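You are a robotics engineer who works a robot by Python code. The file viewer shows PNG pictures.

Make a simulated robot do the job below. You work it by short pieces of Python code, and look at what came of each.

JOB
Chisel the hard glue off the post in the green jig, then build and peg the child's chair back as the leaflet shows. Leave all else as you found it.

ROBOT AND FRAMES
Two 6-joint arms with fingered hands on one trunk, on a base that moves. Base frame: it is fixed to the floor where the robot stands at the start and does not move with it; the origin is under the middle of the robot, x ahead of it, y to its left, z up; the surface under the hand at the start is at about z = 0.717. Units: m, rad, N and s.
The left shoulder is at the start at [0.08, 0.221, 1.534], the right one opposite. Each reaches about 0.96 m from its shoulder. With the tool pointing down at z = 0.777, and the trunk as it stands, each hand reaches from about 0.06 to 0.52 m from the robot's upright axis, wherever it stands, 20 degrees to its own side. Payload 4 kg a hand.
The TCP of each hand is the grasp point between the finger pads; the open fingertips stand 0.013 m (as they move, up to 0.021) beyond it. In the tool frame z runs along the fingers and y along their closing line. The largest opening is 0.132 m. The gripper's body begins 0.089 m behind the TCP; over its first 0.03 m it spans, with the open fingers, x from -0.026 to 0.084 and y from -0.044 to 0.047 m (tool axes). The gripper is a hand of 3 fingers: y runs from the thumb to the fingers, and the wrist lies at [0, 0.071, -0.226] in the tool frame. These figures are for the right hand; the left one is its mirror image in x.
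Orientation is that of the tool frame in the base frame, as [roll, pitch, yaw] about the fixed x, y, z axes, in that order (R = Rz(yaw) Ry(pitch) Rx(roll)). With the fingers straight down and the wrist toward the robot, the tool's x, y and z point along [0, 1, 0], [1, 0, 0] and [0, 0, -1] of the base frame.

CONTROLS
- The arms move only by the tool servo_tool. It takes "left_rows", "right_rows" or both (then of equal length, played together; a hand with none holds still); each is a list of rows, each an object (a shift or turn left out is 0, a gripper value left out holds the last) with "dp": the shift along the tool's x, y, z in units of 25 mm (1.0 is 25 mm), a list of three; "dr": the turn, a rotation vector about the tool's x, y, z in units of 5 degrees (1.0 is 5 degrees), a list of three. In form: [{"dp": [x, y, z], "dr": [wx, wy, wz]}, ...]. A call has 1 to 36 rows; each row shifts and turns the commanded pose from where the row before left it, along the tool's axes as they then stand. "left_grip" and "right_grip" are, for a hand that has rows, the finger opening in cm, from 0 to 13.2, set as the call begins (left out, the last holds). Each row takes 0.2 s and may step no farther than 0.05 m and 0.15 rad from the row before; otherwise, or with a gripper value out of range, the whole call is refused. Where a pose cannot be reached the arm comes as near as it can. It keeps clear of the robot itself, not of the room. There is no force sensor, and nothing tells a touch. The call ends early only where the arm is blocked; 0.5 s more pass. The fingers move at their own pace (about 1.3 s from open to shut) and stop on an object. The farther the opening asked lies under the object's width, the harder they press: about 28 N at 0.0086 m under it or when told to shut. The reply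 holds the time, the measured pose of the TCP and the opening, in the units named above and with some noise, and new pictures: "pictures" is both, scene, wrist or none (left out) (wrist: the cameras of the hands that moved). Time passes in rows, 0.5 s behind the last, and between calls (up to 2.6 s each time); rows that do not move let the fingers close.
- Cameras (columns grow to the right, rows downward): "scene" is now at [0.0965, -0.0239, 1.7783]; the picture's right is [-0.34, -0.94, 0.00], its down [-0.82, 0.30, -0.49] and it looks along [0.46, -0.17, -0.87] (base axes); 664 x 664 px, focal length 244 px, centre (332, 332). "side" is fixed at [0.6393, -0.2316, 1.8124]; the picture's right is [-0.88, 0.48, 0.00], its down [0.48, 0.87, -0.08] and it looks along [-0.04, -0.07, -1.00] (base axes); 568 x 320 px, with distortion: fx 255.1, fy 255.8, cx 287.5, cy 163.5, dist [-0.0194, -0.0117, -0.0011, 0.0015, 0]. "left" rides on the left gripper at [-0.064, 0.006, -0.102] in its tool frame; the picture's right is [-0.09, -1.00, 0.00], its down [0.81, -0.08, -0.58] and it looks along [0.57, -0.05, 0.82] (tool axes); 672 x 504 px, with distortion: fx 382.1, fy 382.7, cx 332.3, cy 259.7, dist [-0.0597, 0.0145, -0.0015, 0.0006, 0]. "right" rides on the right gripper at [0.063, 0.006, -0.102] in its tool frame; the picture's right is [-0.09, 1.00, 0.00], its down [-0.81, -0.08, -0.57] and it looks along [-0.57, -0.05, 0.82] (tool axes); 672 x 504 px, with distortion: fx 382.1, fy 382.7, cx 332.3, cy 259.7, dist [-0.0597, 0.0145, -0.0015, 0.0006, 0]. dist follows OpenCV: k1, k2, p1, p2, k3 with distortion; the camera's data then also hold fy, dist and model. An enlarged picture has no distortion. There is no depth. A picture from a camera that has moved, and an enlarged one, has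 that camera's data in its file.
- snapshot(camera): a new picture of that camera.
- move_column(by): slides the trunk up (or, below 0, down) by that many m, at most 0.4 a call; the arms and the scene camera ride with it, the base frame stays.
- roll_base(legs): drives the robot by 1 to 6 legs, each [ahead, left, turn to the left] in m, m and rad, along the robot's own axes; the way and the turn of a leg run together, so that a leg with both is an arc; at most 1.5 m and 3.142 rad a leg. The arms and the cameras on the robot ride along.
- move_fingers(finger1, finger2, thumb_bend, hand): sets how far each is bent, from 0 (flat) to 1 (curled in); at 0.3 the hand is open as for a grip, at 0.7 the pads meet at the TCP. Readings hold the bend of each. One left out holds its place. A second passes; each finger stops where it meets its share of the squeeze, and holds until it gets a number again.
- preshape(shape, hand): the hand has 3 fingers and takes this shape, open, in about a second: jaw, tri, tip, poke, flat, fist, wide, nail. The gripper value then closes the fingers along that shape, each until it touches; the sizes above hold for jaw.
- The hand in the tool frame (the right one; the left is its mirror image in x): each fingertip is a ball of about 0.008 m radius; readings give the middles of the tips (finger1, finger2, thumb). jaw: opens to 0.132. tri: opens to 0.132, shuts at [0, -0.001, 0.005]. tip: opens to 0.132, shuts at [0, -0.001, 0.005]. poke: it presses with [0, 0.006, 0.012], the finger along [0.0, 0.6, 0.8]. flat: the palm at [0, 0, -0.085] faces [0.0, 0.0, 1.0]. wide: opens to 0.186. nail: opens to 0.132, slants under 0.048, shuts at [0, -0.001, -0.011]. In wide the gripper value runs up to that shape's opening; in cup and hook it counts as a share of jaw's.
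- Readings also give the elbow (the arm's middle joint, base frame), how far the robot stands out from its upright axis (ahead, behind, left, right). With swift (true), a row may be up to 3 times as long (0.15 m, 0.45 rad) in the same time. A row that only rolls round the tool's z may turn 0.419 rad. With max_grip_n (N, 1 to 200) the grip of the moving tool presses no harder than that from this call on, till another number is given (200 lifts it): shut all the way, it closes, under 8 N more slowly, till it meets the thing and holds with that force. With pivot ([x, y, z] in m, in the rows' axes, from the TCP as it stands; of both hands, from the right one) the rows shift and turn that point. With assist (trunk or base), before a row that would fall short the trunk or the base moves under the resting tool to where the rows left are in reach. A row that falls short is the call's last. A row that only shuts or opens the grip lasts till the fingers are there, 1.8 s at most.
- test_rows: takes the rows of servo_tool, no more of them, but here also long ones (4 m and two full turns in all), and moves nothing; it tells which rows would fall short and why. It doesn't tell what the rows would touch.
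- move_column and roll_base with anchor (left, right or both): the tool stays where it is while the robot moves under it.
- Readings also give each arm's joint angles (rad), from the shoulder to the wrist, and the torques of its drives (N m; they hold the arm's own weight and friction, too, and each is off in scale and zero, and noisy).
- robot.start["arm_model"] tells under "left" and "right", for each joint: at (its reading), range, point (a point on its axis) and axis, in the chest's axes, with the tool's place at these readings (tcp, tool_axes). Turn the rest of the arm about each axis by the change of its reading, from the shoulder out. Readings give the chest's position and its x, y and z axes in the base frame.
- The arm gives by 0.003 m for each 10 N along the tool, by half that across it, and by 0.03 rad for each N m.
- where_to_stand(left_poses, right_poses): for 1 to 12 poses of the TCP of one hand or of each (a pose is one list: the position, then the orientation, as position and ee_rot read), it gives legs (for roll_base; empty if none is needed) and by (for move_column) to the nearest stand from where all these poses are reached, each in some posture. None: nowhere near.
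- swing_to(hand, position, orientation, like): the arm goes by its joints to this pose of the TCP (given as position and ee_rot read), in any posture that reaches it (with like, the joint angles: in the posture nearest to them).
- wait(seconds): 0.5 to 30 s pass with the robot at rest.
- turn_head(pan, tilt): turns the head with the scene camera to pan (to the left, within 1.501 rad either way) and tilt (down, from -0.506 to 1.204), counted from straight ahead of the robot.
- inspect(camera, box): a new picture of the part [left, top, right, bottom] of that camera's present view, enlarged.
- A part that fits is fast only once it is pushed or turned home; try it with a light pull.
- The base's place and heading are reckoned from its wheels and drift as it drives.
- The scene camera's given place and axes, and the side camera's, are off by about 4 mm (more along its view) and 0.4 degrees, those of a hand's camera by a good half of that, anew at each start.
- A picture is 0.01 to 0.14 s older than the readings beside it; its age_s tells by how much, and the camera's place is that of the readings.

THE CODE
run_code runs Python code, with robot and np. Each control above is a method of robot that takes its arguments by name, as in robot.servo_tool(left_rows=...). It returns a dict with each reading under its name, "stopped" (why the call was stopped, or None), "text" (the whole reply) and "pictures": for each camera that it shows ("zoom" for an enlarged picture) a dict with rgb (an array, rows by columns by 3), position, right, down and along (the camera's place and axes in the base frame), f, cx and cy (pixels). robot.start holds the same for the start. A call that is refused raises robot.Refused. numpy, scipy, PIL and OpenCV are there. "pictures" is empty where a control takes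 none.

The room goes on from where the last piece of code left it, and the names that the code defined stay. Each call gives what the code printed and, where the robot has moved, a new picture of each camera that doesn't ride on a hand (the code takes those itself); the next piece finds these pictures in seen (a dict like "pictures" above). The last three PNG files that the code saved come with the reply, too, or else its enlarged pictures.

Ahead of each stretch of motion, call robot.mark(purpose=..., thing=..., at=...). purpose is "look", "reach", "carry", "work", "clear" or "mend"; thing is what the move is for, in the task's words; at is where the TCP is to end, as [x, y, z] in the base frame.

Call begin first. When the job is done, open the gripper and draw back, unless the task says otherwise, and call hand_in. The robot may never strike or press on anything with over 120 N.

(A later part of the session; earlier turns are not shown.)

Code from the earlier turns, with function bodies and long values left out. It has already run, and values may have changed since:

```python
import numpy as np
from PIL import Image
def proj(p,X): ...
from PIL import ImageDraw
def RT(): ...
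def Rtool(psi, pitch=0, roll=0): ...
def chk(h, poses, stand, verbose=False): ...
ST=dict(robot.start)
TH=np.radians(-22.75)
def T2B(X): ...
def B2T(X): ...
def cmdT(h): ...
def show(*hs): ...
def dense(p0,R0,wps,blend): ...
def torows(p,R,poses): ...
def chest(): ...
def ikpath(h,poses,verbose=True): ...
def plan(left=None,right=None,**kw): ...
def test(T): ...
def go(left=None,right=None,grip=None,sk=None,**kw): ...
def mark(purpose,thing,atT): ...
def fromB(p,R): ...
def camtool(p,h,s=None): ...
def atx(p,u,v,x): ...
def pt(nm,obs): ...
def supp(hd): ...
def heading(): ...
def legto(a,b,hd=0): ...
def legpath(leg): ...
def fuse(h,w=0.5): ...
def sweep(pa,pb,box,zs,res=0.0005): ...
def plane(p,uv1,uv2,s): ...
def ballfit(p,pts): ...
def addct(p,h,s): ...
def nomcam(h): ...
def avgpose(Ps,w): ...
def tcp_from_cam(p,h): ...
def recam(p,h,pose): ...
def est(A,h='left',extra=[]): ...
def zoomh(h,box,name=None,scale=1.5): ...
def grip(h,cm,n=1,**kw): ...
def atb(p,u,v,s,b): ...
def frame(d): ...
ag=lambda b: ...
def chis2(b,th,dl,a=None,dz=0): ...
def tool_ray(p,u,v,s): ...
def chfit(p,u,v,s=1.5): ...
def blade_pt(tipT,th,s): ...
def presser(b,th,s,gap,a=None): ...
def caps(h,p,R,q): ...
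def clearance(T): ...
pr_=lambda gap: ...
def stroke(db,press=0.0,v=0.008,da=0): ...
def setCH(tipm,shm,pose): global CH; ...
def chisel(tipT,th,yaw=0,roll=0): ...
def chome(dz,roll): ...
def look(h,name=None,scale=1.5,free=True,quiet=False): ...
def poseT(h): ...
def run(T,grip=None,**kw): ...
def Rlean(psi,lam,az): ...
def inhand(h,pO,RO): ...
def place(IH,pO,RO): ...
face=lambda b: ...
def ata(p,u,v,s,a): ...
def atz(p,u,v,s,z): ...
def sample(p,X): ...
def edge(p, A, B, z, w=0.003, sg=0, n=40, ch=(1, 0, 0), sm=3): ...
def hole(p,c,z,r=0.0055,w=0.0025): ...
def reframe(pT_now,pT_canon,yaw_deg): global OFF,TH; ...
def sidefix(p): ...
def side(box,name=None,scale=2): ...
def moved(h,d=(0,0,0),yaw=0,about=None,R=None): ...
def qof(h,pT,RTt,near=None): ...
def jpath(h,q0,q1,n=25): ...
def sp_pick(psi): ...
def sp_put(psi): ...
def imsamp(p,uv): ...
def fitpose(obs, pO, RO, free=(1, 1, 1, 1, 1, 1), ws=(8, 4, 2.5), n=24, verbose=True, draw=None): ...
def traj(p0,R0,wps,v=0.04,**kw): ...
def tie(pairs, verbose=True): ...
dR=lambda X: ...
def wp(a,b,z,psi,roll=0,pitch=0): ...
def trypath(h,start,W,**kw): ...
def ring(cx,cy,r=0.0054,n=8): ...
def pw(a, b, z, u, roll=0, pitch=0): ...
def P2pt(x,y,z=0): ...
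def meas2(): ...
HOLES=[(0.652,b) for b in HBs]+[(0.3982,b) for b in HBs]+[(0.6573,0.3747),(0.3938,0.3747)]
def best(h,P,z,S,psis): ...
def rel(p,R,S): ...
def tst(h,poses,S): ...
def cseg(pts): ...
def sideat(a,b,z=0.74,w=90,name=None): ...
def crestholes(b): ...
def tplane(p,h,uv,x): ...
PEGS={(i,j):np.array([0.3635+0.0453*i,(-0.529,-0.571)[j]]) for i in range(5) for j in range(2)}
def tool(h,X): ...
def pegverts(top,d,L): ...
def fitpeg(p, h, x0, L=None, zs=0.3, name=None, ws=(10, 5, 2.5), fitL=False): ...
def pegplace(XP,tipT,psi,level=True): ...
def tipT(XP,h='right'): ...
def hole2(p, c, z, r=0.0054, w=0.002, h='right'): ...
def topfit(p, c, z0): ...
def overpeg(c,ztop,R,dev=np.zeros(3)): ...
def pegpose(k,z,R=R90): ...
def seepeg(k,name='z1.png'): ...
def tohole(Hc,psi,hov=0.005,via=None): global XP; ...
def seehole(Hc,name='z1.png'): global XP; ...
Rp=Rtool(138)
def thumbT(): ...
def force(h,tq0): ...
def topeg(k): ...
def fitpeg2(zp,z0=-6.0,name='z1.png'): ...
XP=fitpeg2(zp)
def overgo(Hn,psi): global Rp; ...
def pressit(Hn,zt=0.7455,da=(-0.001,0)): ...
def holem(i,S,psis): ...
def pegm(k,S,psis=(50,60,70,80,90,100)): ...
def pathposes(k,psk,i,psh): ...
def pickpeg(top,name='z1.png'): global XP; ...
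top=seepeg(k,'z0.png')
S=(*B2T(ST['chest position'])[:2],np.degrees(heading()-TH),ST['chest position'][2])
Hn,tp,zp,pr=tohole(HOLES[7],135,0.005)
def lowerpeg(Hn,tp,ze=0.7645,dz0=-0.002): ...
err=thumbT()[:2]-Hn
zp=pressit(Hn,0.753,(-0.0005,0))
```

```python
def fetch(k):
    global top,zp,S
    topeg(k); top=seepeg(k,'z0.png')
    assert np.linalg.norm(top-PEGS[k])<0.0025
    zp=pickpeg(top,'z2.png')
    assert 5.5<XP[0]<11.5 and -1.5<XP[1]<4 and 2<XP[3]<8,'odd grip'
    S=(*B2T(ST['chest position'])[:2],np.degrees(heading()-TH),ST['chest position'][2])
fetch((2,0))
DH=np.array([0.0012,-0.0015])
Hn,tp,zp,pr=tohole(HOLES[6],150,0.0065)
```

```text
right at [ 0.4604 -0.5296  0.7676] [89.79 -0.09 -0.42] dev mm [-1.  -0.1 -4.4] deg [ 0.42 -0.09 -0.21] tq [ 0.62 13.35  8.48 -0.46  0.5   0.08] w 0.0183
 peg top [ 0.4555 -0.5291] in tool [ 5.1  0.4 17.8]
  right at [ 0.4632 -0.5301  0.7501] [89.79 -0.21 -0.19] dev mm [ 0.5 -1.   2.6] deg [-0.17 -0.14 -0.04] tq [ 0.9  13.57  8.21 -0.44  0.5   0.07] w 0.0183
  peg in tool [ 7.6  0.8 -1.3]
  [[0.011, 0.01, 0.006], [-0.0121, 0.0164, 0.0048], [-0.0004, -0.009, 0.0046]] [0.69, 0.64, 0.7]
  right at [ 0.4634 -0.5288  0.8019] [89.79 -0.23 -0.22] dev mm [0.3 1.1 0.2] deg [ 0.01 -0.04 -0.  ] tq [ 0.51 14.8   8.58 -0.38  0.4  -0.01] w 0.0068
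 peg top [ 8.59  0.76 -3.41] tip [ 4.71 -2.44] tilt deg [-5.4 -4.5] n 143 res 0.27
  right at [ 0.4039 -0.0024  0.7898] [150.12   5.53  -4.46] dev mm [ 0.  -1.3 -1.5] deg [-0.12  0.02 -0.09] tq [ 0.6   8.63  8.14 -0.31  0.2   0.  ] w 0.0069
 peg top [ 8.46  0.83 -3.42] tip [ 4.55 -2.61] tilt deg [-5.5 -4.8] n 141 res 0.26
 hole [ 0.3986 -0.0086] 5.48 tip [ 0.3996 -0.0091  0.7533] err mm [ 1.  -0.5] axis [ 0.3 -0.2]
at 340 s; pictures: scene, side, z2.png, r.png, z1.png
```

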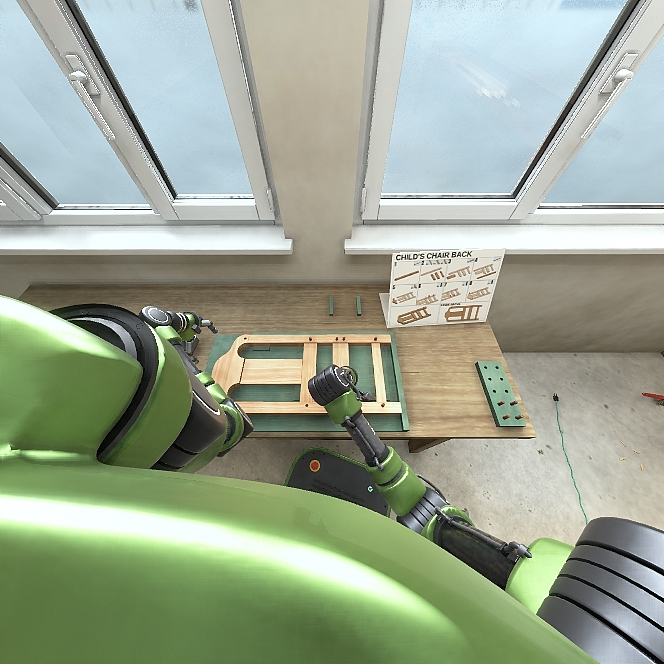

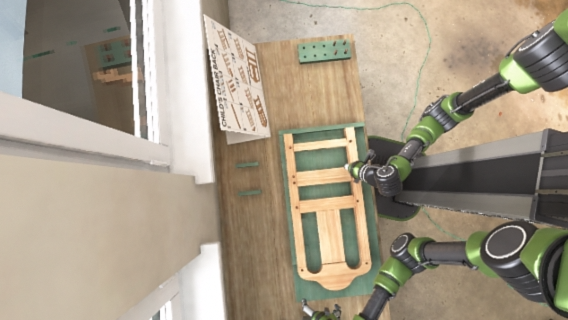

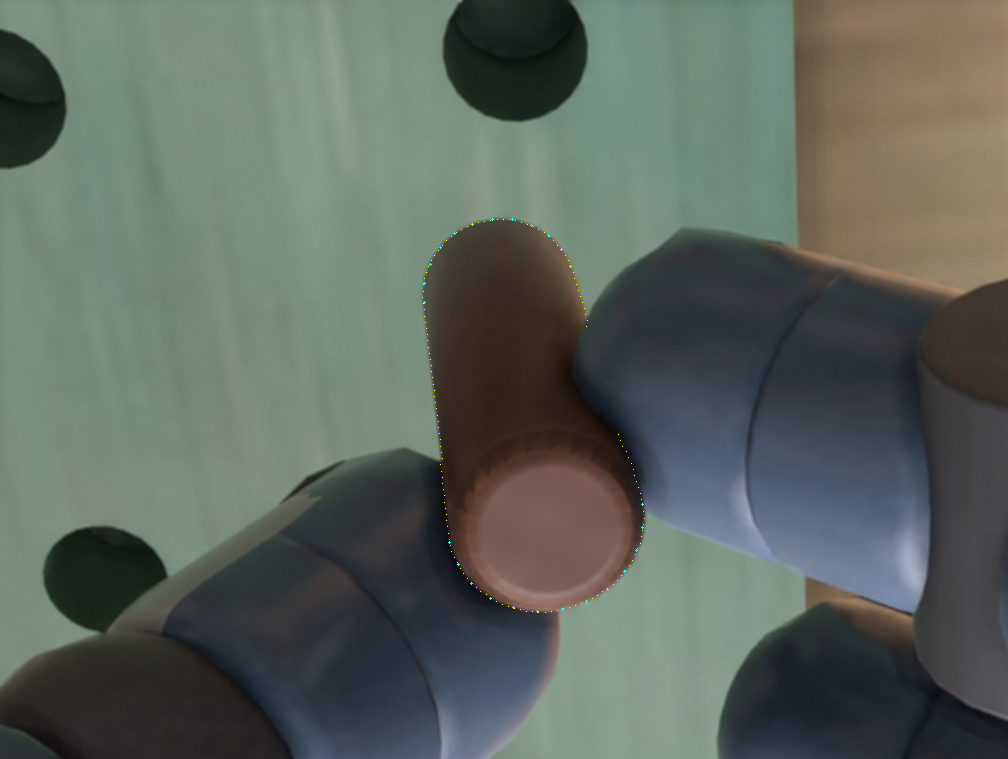

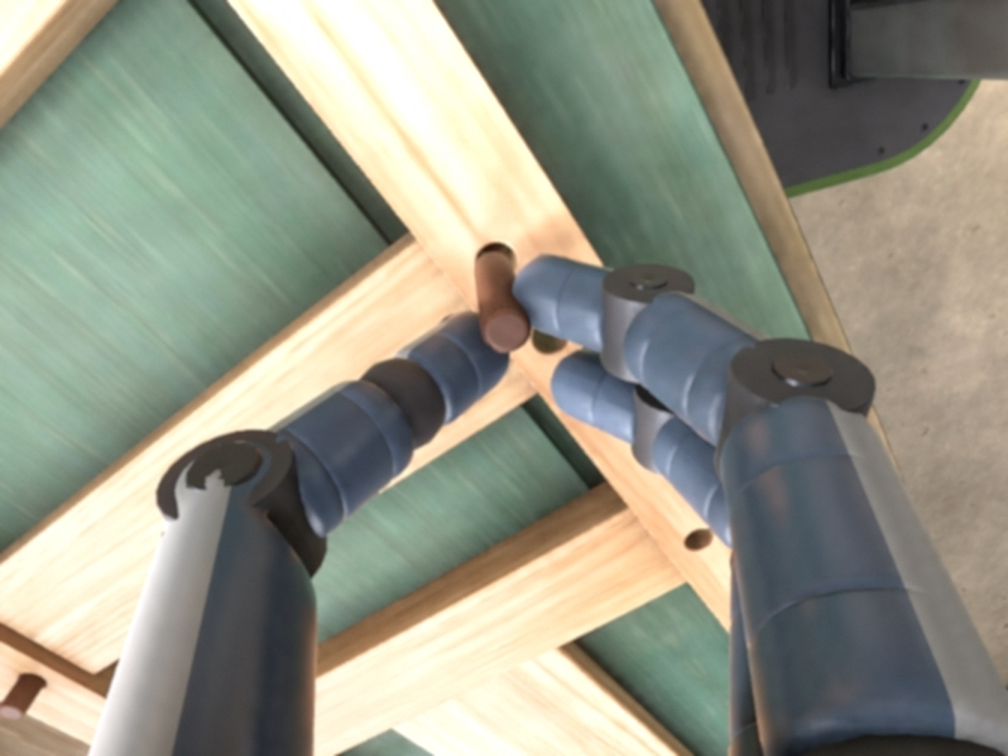

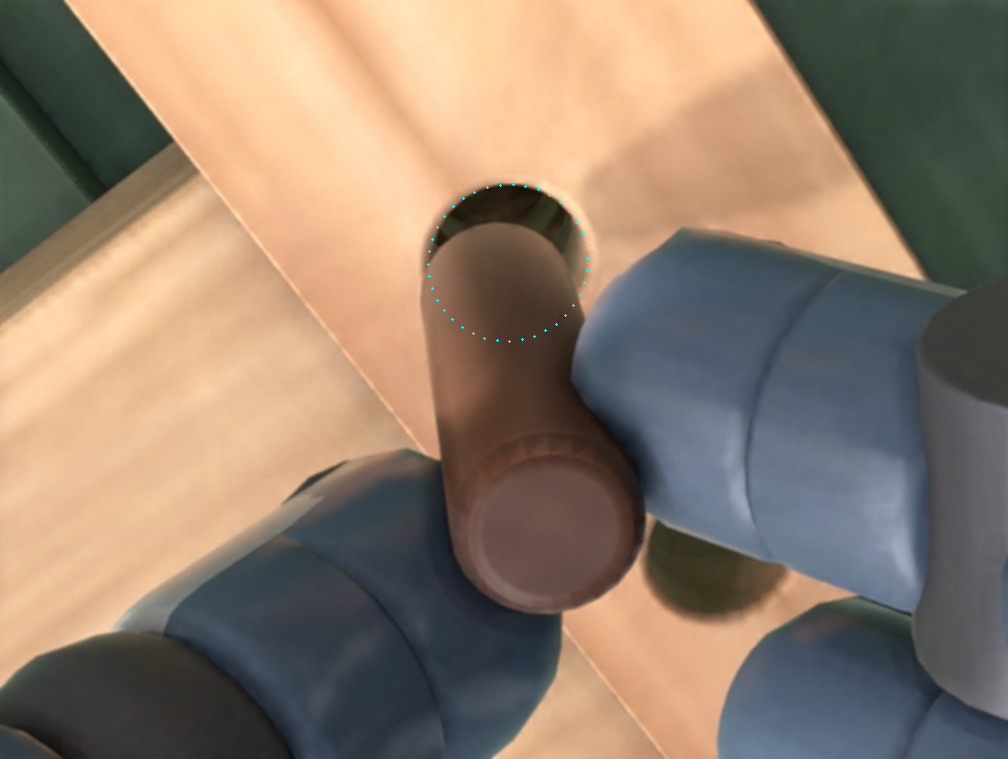

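```python
def seat(Hn,tp,psi,zt,da=(-0.0005,0)):
    ze=max(0.7648,cmdT('right')[0][2]-(tp[2]-0.731))
    X2=lowerpeg(Hn,tp,ze)
    assert tipT(X2)[0][2]<0.737 and np.abs(X2-XP).max()<2.5,'look first'
    overgo(Hn,psi)
    err=thumbT()[:2]-Hn; assert np.linalg.norm(err)<0.003,'thumb off'
    return pressit(Hn,zt,da)
zp=seat(Hn,tp,150,0.752)
```

```text
right at [ 0.4019 -0.0004  0.7694] [150.14   5.43  -4.48] dev mm [-1.   1.3  1.6] deg [ 0.09 -0.02 -0.  ] tq [ 0.98  8.03  8.23 -0.32  0.19 -0.04] w 0.0069
 peg top [ 8.97  0.94 -3.75] tip [ 4.02 -2.65] tilt deg [-6.9 -5. ] n 140 res 0.40
 tip [ 0.398  -0.0068  0.733 ] slip [ 0.51  0.11 -0.33 -0.53 -0.04]
 top after release (16.541195710820634, np.float64(0.7694999999999985))
  right at [0.3819 0.0014 0.7895] [150.26  -0.08   0.07] dev mm [-1.2  1.   1. ] deg [ 0.03 -0.1   0.26] tq [ 0.22  6.7   8.28 -0.46  0.44  0.07] w 0.0185
 thumb [ 0.3987 -0.0077  0.7858] err [0.1 0.9]
  right at [0.384  0.0005 0.7749] [150.1   -0.32   1.04] dev mm [1.3 0.2 9.9] deg [-0.24 -1.06  0.1 ] tq [-0.26 -1.1  -0.92  1.81 -0.32  0.27] w 0.0187
  thumb [ 0.397  -0.0067  0.7721] [-0.0002, -0.0148, 0.0031] dtq [-0.48 -7.8  -9.2   2.27 -0.76  0.2 ]
at 347 s; pictures: scene, side, z0.png, r.png, z1.png
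```

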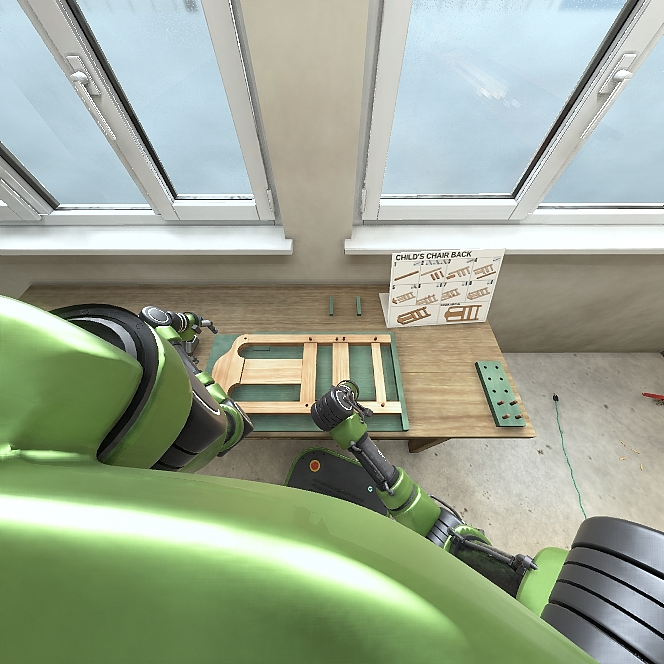

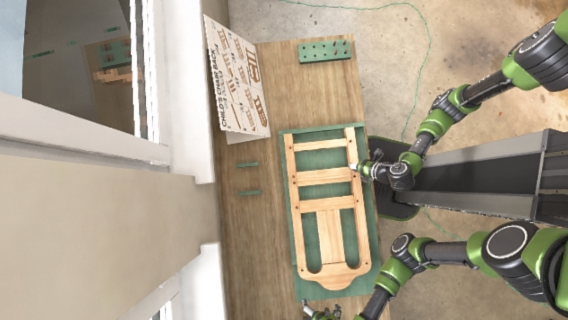

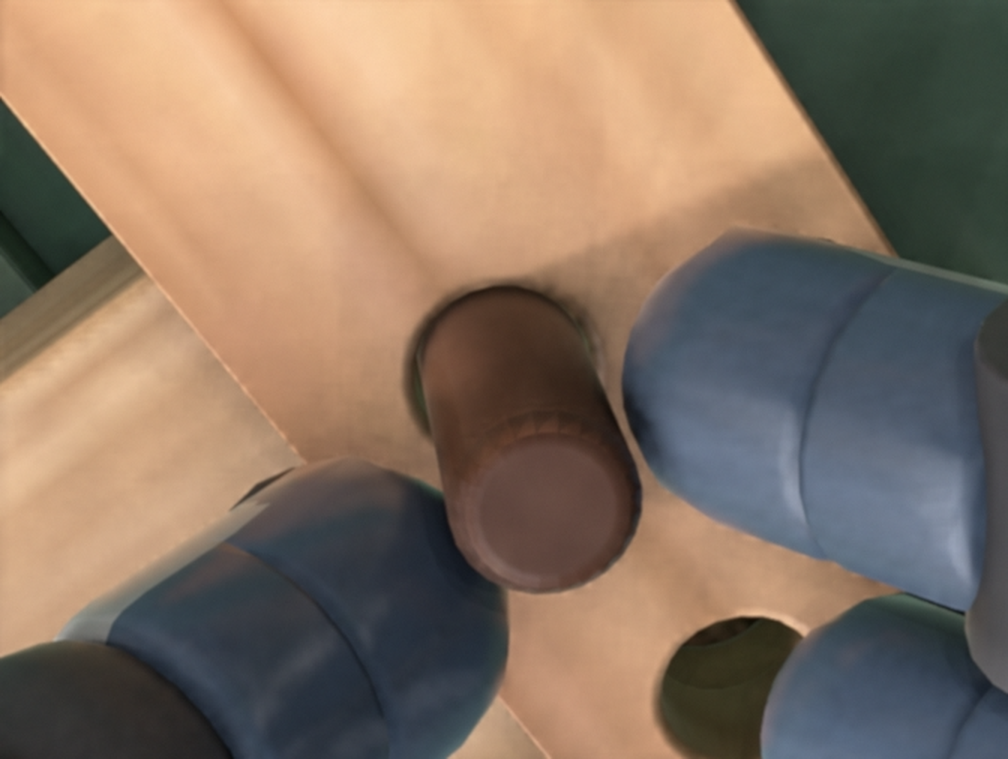

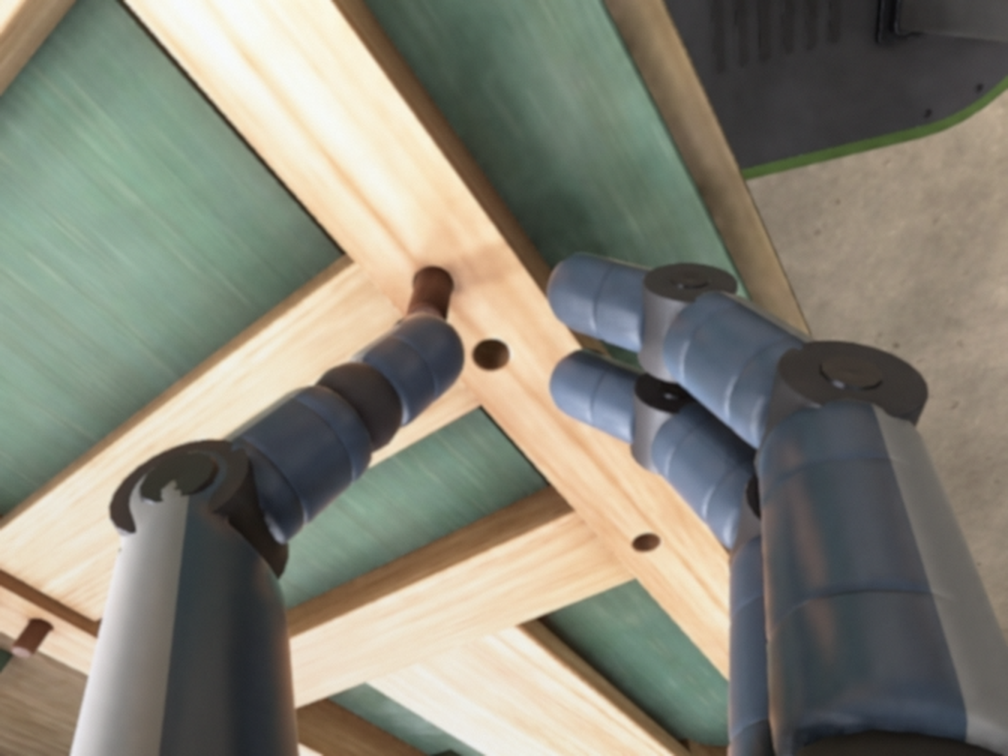

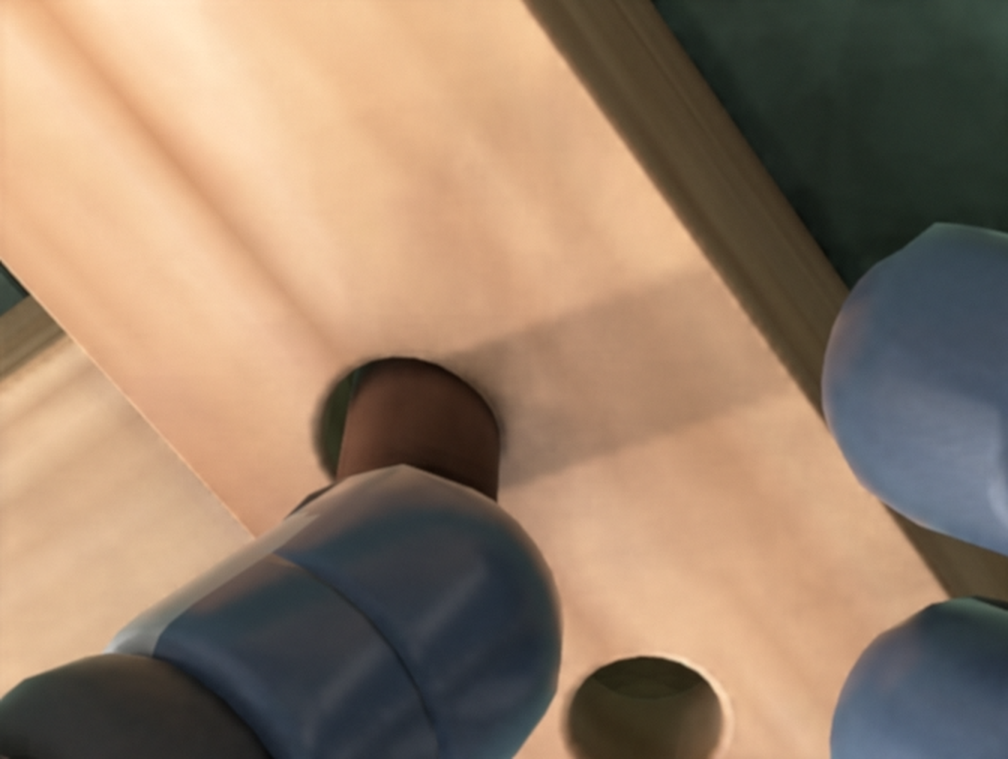

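```python
def tohole(Hc,psi,hov=0.005,via=None,lead=0.022):
    global XP
    tg=pegplace(XP,[*(np.array(Hc)+DH),0.748+hov],psi); cP,cR=cmdT('right'); mark('carry','peg',tg[0]-[0,0,0.024])
    d=tg[0]-cP; d[2]=0; d/=np.linalg.norm(d)
    W=[(np.array([*(cP+d*0.06)[:2],0.823]),cR)]+(via or [])+[(np.array([*(tg[0]-d*lead)[:2],0.825]),tg[1]),tg]
    go(right=W,v=0.047,blend=0.02)
    return seehole(np.array(Hc)+DH)
fetch((1,1))
DH=np.array([0.0004,-0.0015])
Hn,tp,zp,pr=tohole(HOLES[5],160,0.0065)
```

```text
right at [ 0.4162 -0.5711  0.7748] [89.87  0.13  0.01] dev mm [0.4 0.8 2.8] deg [-0.01  0.13 -0.13] tq [ 0.11 13.51  8.54 -0.42  0.39  0.04] w 0.018
 peg top [ 0.4111 -0.5715] in tool [ 5.1 -0.2 23.9]
  right at [ 0.4174 -0.5727  0.7454] [89.83  0.19  0.03] dev mm [-0.9 -1.2 -2. ] deg [-0.02  0.08 -0.06] tq [ 0.65 13.21  8.37 -0.41  0.53  0.09] w 0.018
  peg in tool [ 6.5  1.  -5.2]
  [[0.0126, 0.0101, 0.0068], [-0.0122, 0.0167, 0.0053], [-0.0003, -0.01, 0.004]] [0.68, 0.65, 0.7]
  right at [ 0.4177 -0.5724  0.7967] [89.87  0.18  0.02] dev mm [ 0.2  0.1 -1.1] deg [0.01 0.01 0.03] tq [ 1.2  14.18  8.16 -0.24  0.44 -0.01] w 0.0074
 peg top [ 8.99 -0.39 -8.42] tip [ 5.84 -1.25] tilt deg [-4.4 -1.2] n 137 res 0.29
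  right at [0.399  0.0282 0.7859] [160.31   4.63  -1.25] dev mm [-1.9  1.1 -0.5] deg [-0.2   0.11  0.26] tq [ 0.98  8.47  8.43 -0.35  0.45  0.05] w 0.0075
 peg top [ 8.88 -0.41 -8.41] tip [ 5.6  -1.51] tilt deg [-4.6 -1.5] n 136 res 0.36
 hole [0.3988 0.0183] 5.66 tip [0.3973 0.02   0.7541] err mm [-1.5  1.7] axis [ 0.3 -0.1]
at 359 s; pictures: scene, side, z2.png, r.png, z1.png
```

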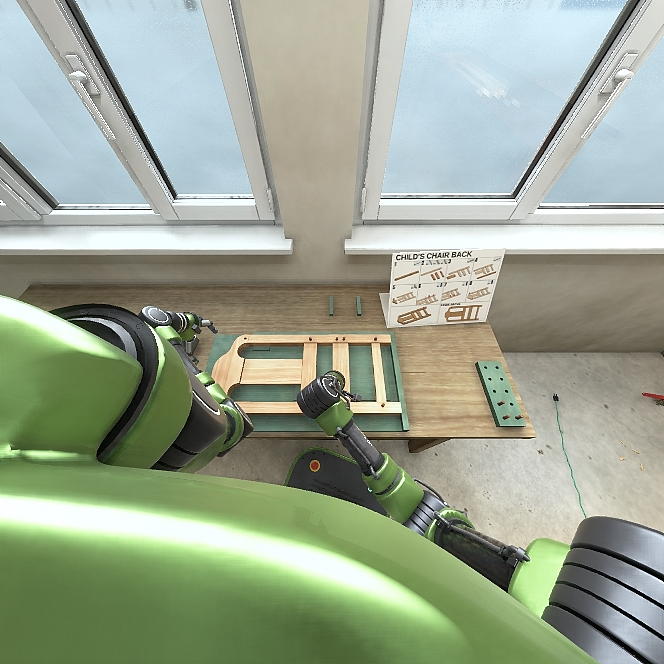

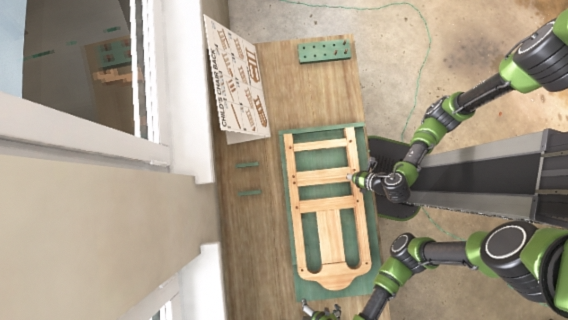

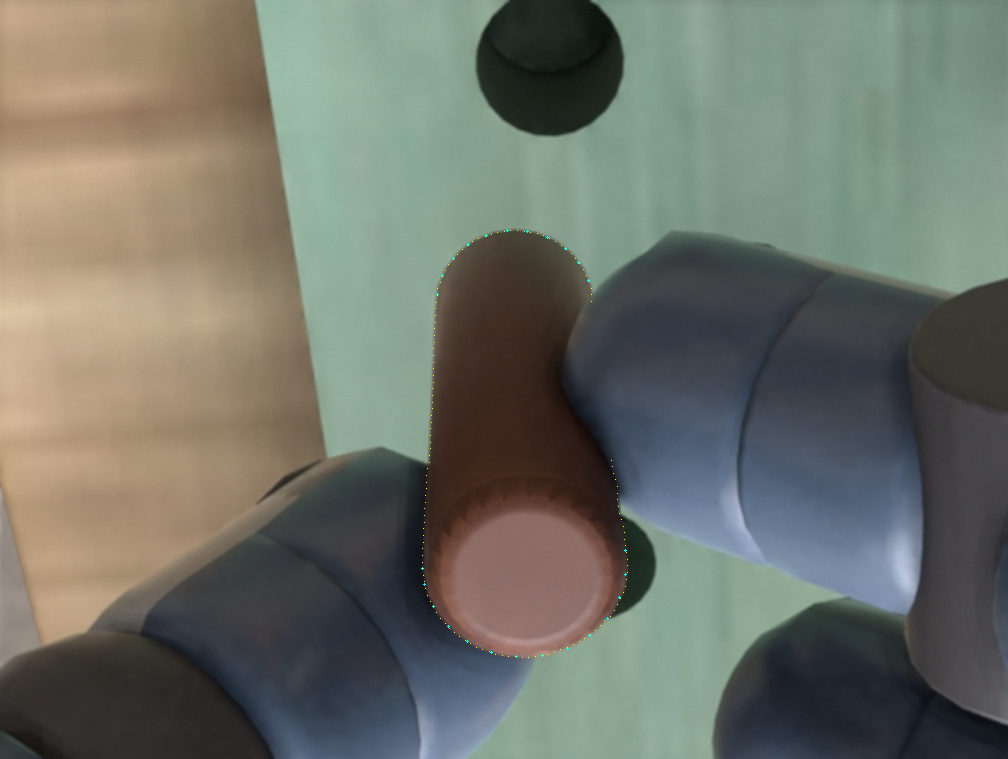

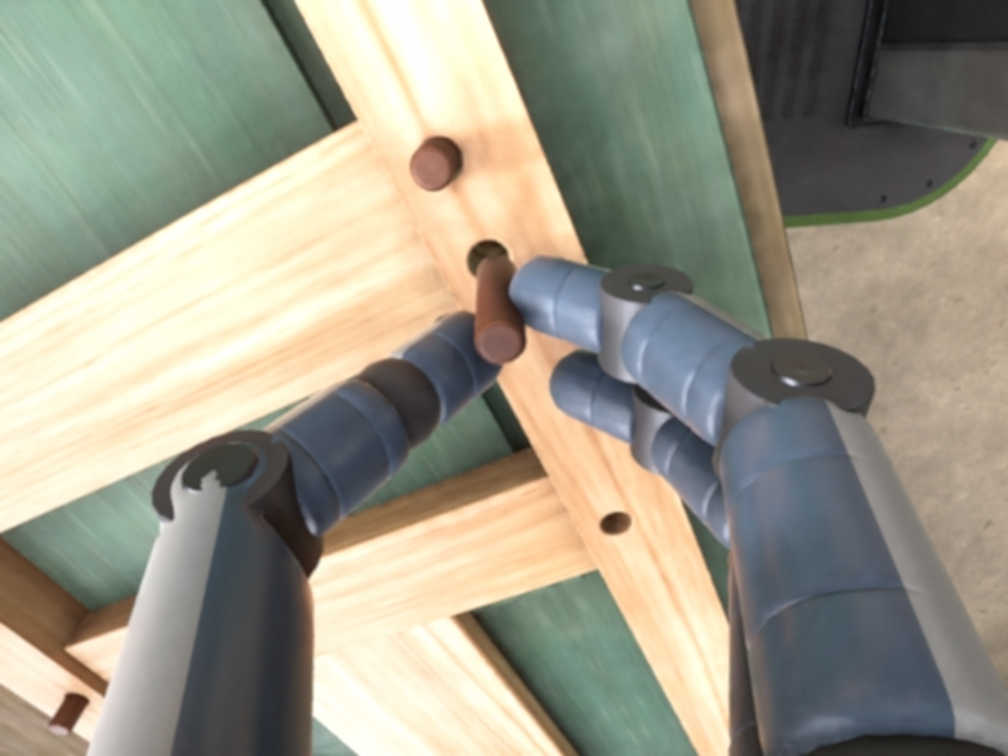

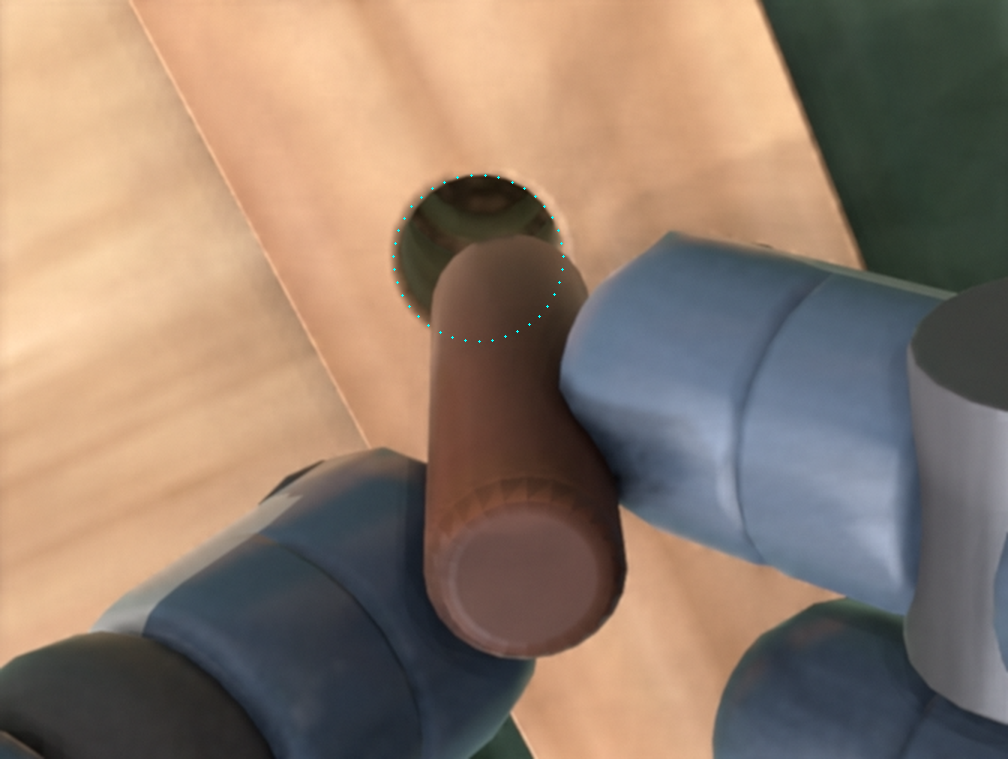

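```python
zp=seat(Hn,tp,160,0.752)
```

```text
right at [0.4012 0.0262 0.7666] [160.21   4.51  -1.36] dev mm [ 0.4 -0.   1.8] deg [ 0.12  0.09 -0.06] tq [ 0.54  8.15  7.8  -0.57  0.53  0.1 ] w 0.0075
 peg top [ 6.8  -1.08 -4.85] tip [ 4.02 -1.85] tilt deg [-3.9 -1.1] n 140 res 0.59
 tip [0.3998 0.0195 0.731 ] slip [-2.08 -0.67  3.56 -1.57 -0.34]
Traceback (most recent call last):
  File "code215", line 1, in <module>
    zp=seat(Hn,tp,160,0.752)
  File "code213", line 4, in seat
    assert tipT(X2)[0][2]<0.737 and np.abs(X2-XP).max()<2.5,'look first'
           ^^^^^^^^^^^^^^^^^^^^^^^^^^^^^^^^^^^^^^^^^^^^^^^^
AssertionError: look first
at 360 s; pictures: scene, side, r.png, z1.png
```

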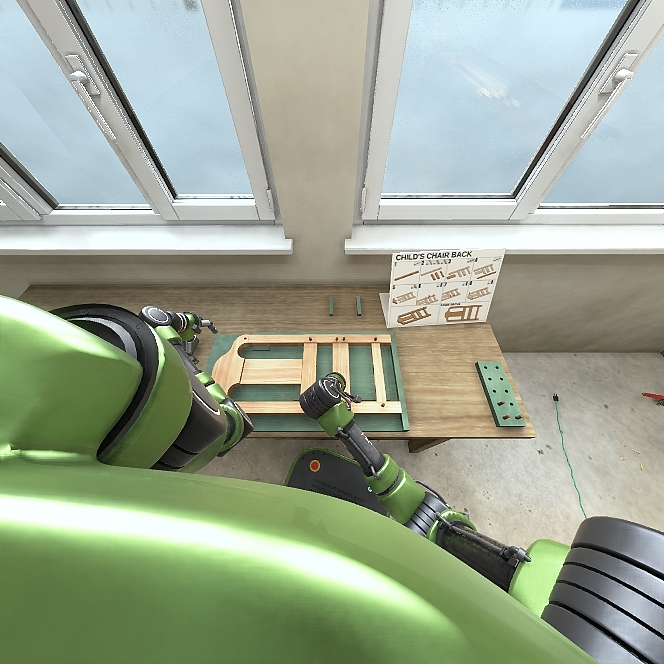

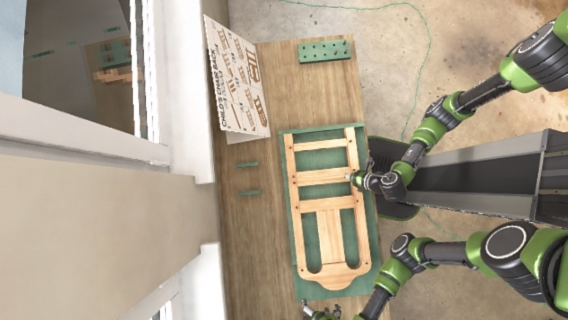

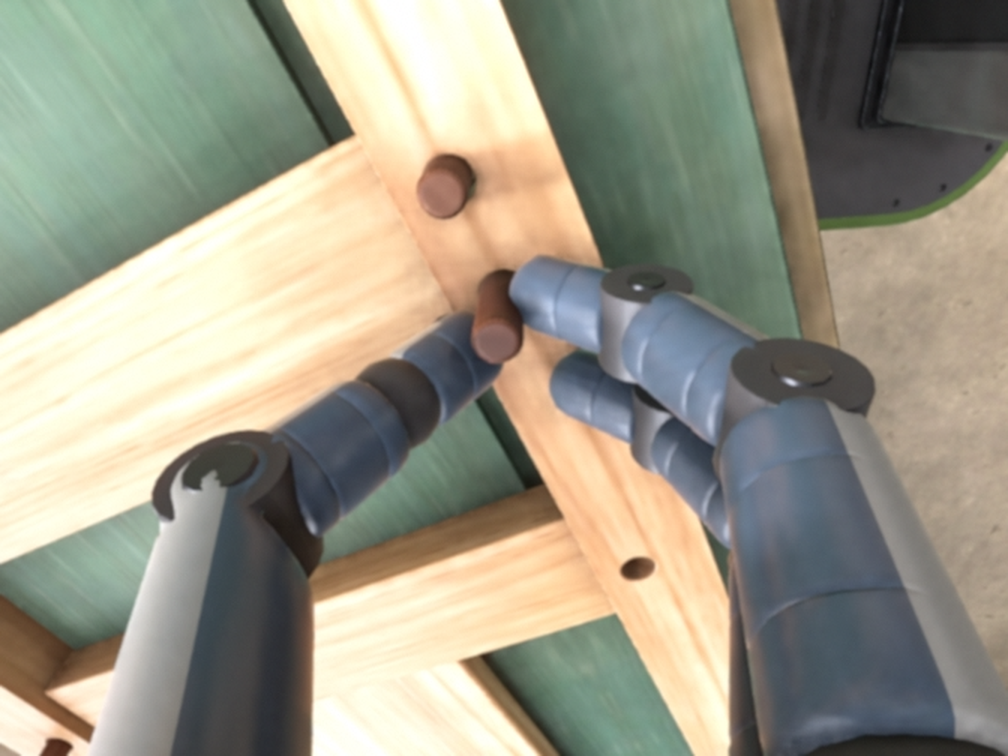

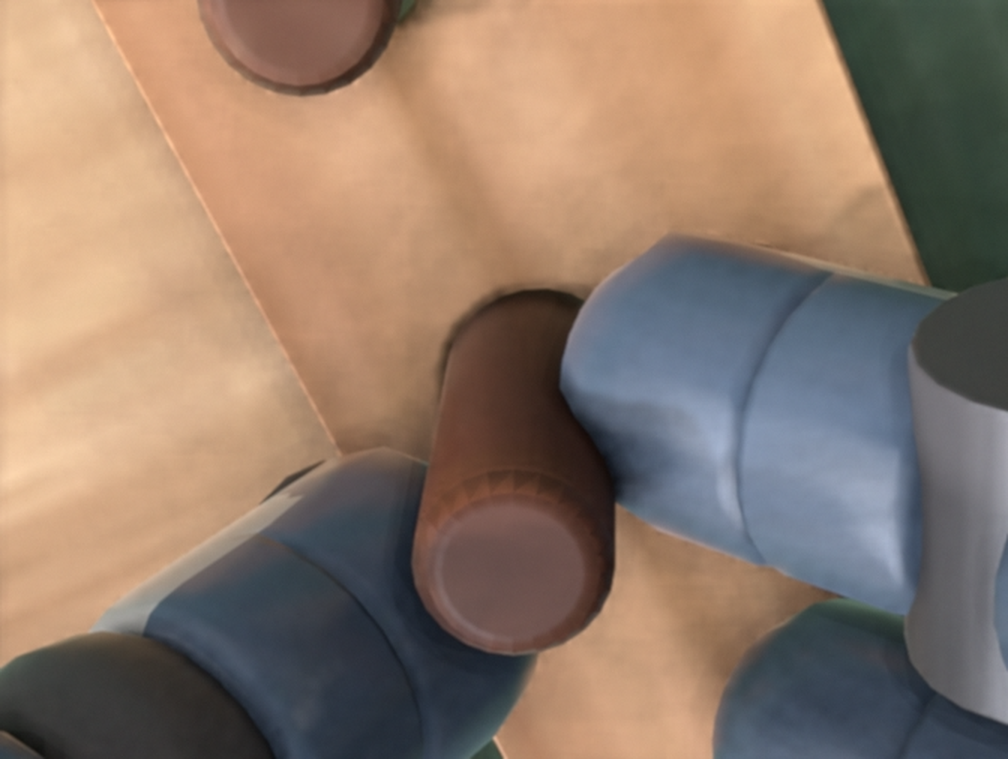

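```python
grip('right',1.8)
pr=look('right',free=False); zp=zoomh('right',[280,130,380,260],'z0.png')
def showtop(zp,c,name,zs=(0.764,0.769,0.774)):
    im=Image.open(name); dr=ImageDraw.Draw(im); th=np.linspace(0,2*np.pi,40); D=np.stack([np.cos(th),np.sin(th),0*th],1)
    for z,col in zip(zs,((0,255,255),(255,255,0),(255,0,255))):
        for u,v in (proj(zp,T2B(np.array([*c,z])+0.0036*D))+.5)*1.5: dr.ellipse([u-1,v-1,u+1,v+1],fill=col)
    im.save(name)
Hn2,_=hole2(zp,Hn,0.748,r=0.0056,w=0.0015); print(Hn,Hn2); showtop(zp,Hn2,'z0.png')
```

```text
right at [0.4014 0.0261 0.7663] [160.21   4.5   -1.29] dev mm [ 0.6 -0.1  1.5] deg [ 0.1   0.01 -0.05] tq [ 0.73  8.48  8.19 -0.45  0.34  0.01] w 0.0124
[0.3988 0.0183] [0.3983 0.0188]
at 361 s; pictures: scene, side, z0.png
```

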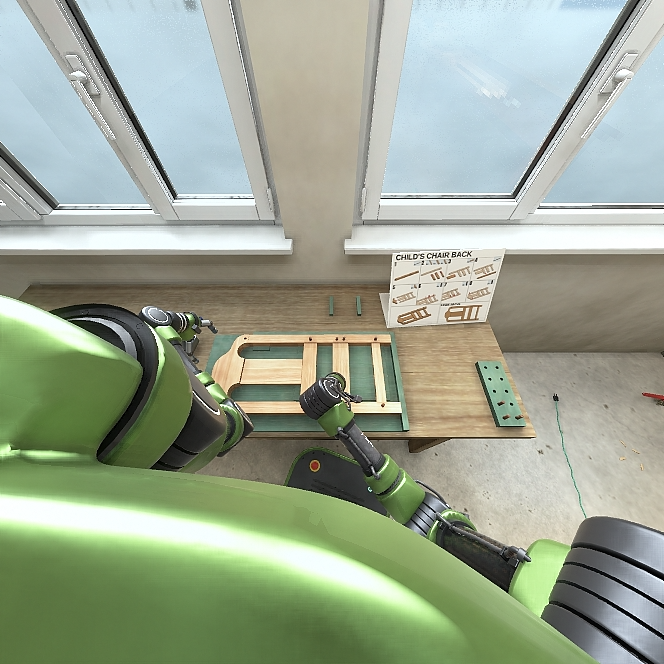

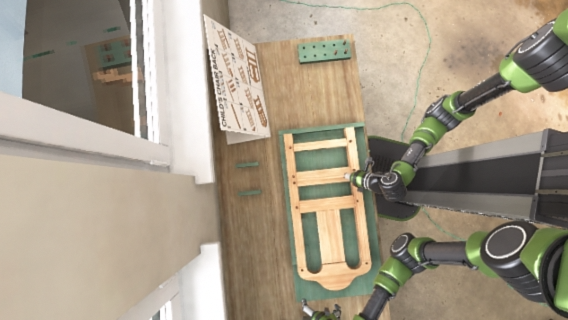

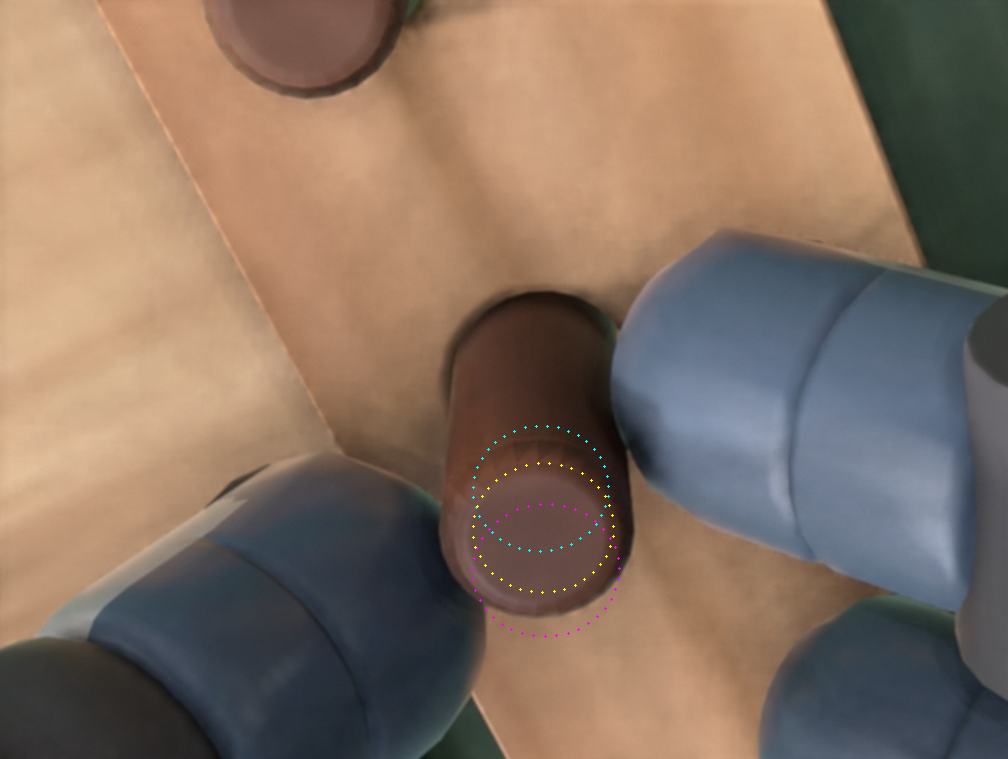

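```python
def over2(Hn,psi):
    global Rp
    Rp=Rtool(psi); o_=overpeg(Hn,0.7755,Rp); mark('work','peg',o_[0]-[0,0,0.011])
    go(right=[moved('right',(0,0,0.022)),o_],v=0.014,blend=0.006)
    pr=look('right','r.png'); print(' thumb',thumbT(),'err',np.round((thumbT()[:2]-Hn)*1e3,1))
    assert np.linalg.norm(thumbT()[:2]-Hn)<0.003,'thumb off'
over2(Hn,160); zp=pressit(Hn,0.752,(-0.0003,0))
```

```text
right at [0.3823 0.023  0.7891] [159.68  -0.13  -0.12] dev mm [ 0.2 -1.4  0.6] deg [ 0.16  0.07 -0.32] tq [ 0.12  7.51  8.06 -0.43  0.35  0.06] w 0.0187
 thumb [0.3993 0.0173 0.7852] err [ 0.5 -1. ]
  right at [0.3833 0.0255 0.7755] [160.1   -0.17   1.3 ] dev mm [ 1.5  1.1 10.5] deg [-0.28 -1.28  0.1 ] tq [-0.58 -0.69  0.07  1.73 -0.27  0.36] w 0.0176
  thumb [0.3973 0.0206 0.7728] [-0.0002, -0.0148, 0.003] dtq [-0.7  -8.2  -7.99  2.16 -0.62  0.3 ]
at 364 s; pictures: scene, side, r.png, z1.png
```

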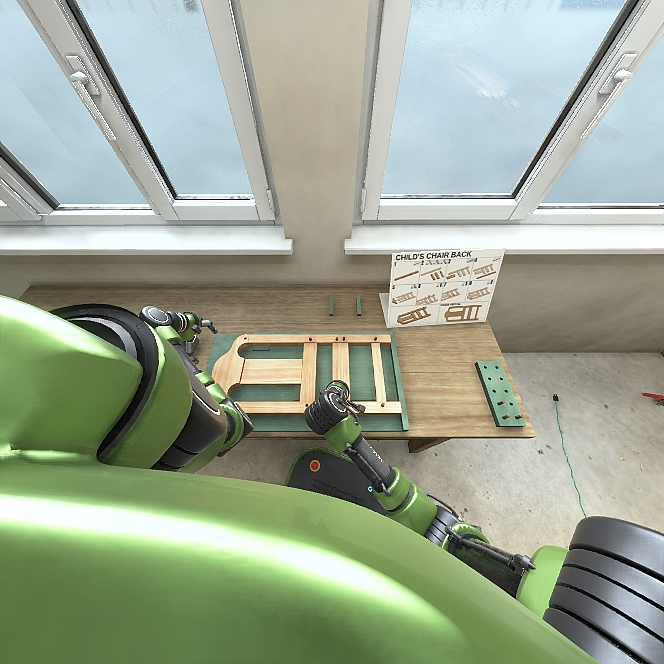

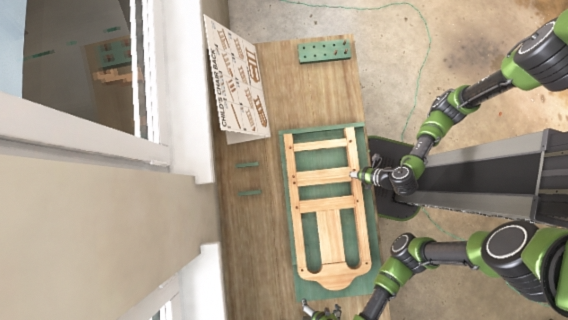

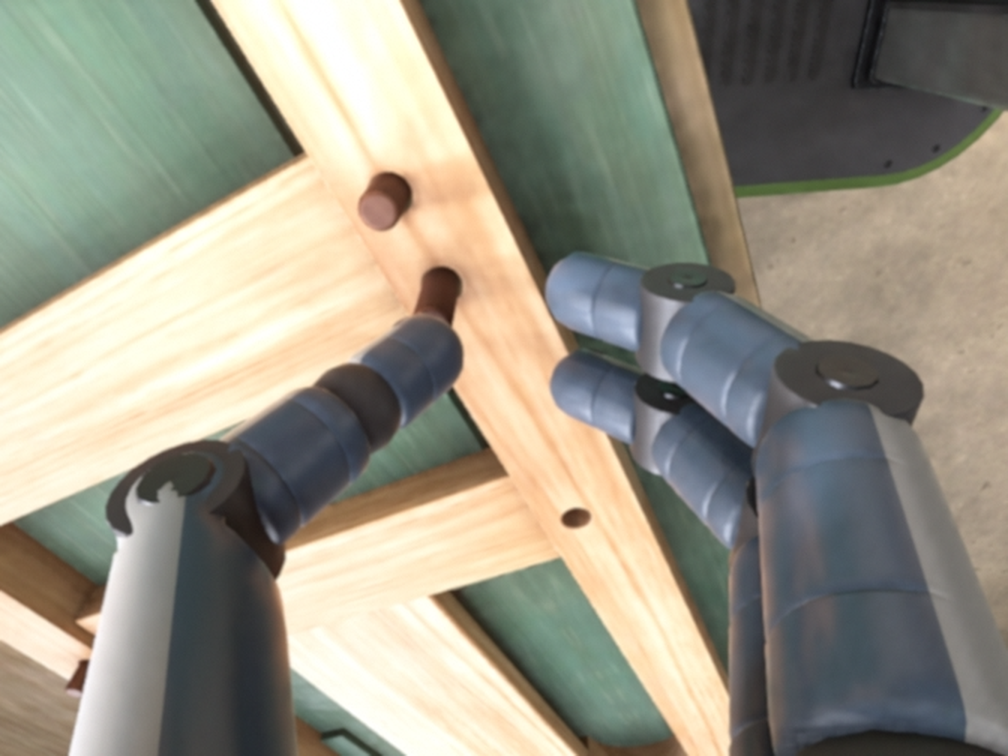

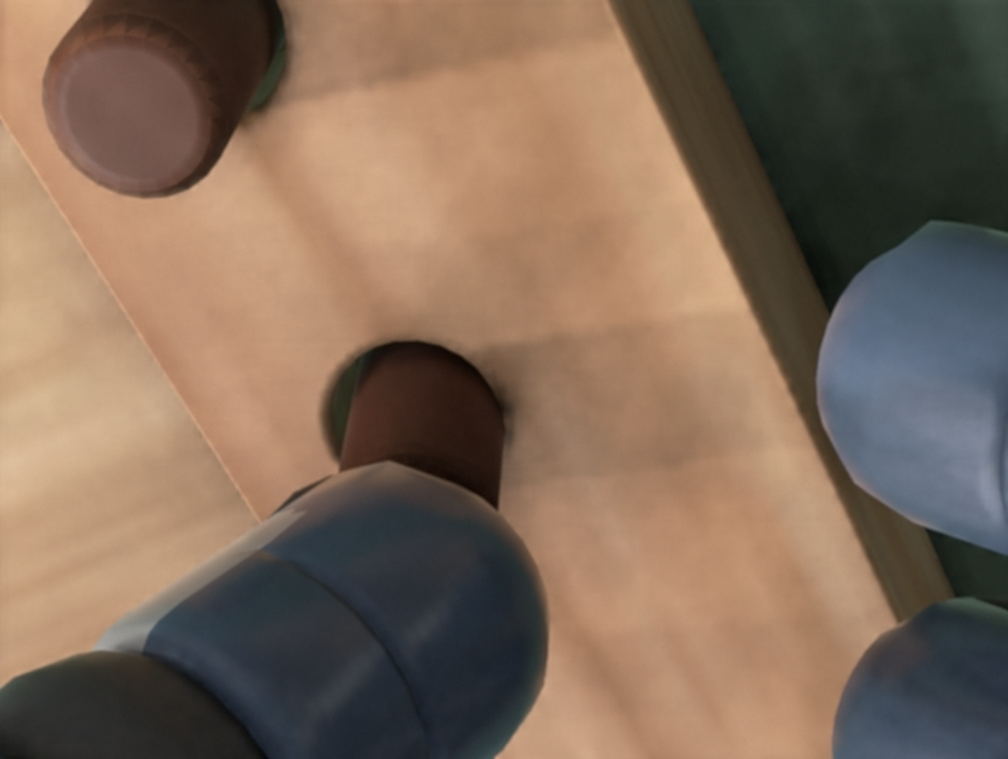

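```python
fetch((0,1))
DH=np.array([0.0012,-0.0025])
tg=pegplace(XP,[*HOLES[4],0.753],170); pp=overpeg(HOLES[4],0.745,Rtool(170))
P_=[(tg[0]+[0,0,0.035],tg[1]),(tg[0]-[0,0,0.023],tg[1]),(pp[0]+[0,0,0.035],pp[1]),pp]
print(chk('right',P_,S)[0],tst('right',[(np.array([0.42,-0.2,0.825]),Rtool(130))]+P_,S))
Hn,tp,zp,pr=tohole(HOLES[4],170,0.0065,via=[(np.array([0.41,-0.2,0.825]),Rtool(130))])
```

```text
right at [ 0.3721 -0.5727  0.7734] [90.17 -0.25 -0.2 ] dev mm [ 1.5 -0.8  1.4] deg [ 0.2  -0.25  0.17] tq [ 0.07 11.28  8.54 -0.39  0.59  0.06] w 0.0177
 peg top [ 0.3654 -0.5716] in tool [ 6.5  0.9 22.6]
  right at [ 0.3716 -0.5708  0.7468] [90.18 -0.22 -0.12] dev mm [-1.   0.8 -0.7] deg [-0.05 -0.02  0.05] tq [ 0.7  11.24  8.44 -0.38  0.61  0.07] w 0.0177
  peg in tool [ 6.6 -0.5 -4. ]
  [[0.0123, 0.0111, 0.006], [-0.0118, 0.0176, 0.0046], [0.0001, -0.0088, 0.0041]] [0.68, 0.65, 0.7]
  right at [ 0.3729 -0.5705  0.7998] [90.25 -0.2  -0.09] dev mm [0.9 0.6 0.8] deg [-0.05  0.02  0.08] tq [ 0.9  11.79  8.28 -0.31  0.44  0.  ] w 0.0078
 peg top [ 8.43  1.72 -5.9 ] tip [ 4.96 -2.73] tilt deg [-4.9 -6.2] n 145 res 0.26
0.2963500947464637 ok
  right at [0.4027 0.1284 0.7888] [170.16   5.12  -6.33] dev mm [0.9 1.1 0. ] deg [-0.24  0.13 -0.11] tq [ 0.19 12.81  8.09 -0.41  0.37  0.03] w 0.0075
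 peg top [ 8.33  1.57 -5.9 ] tip [ 4.83 -2.98] tilt deg [-4.9 -6.4] n 145 res 0.38
 hole [0.3987 0.1203] 5.82 tip [0.4002 0.1204 0.7545] err mm [1.5 0.1] axis [ 0.1 -0.1]
at 376 s; pictures: scene, side, z2.png, r.png, z1.png
```

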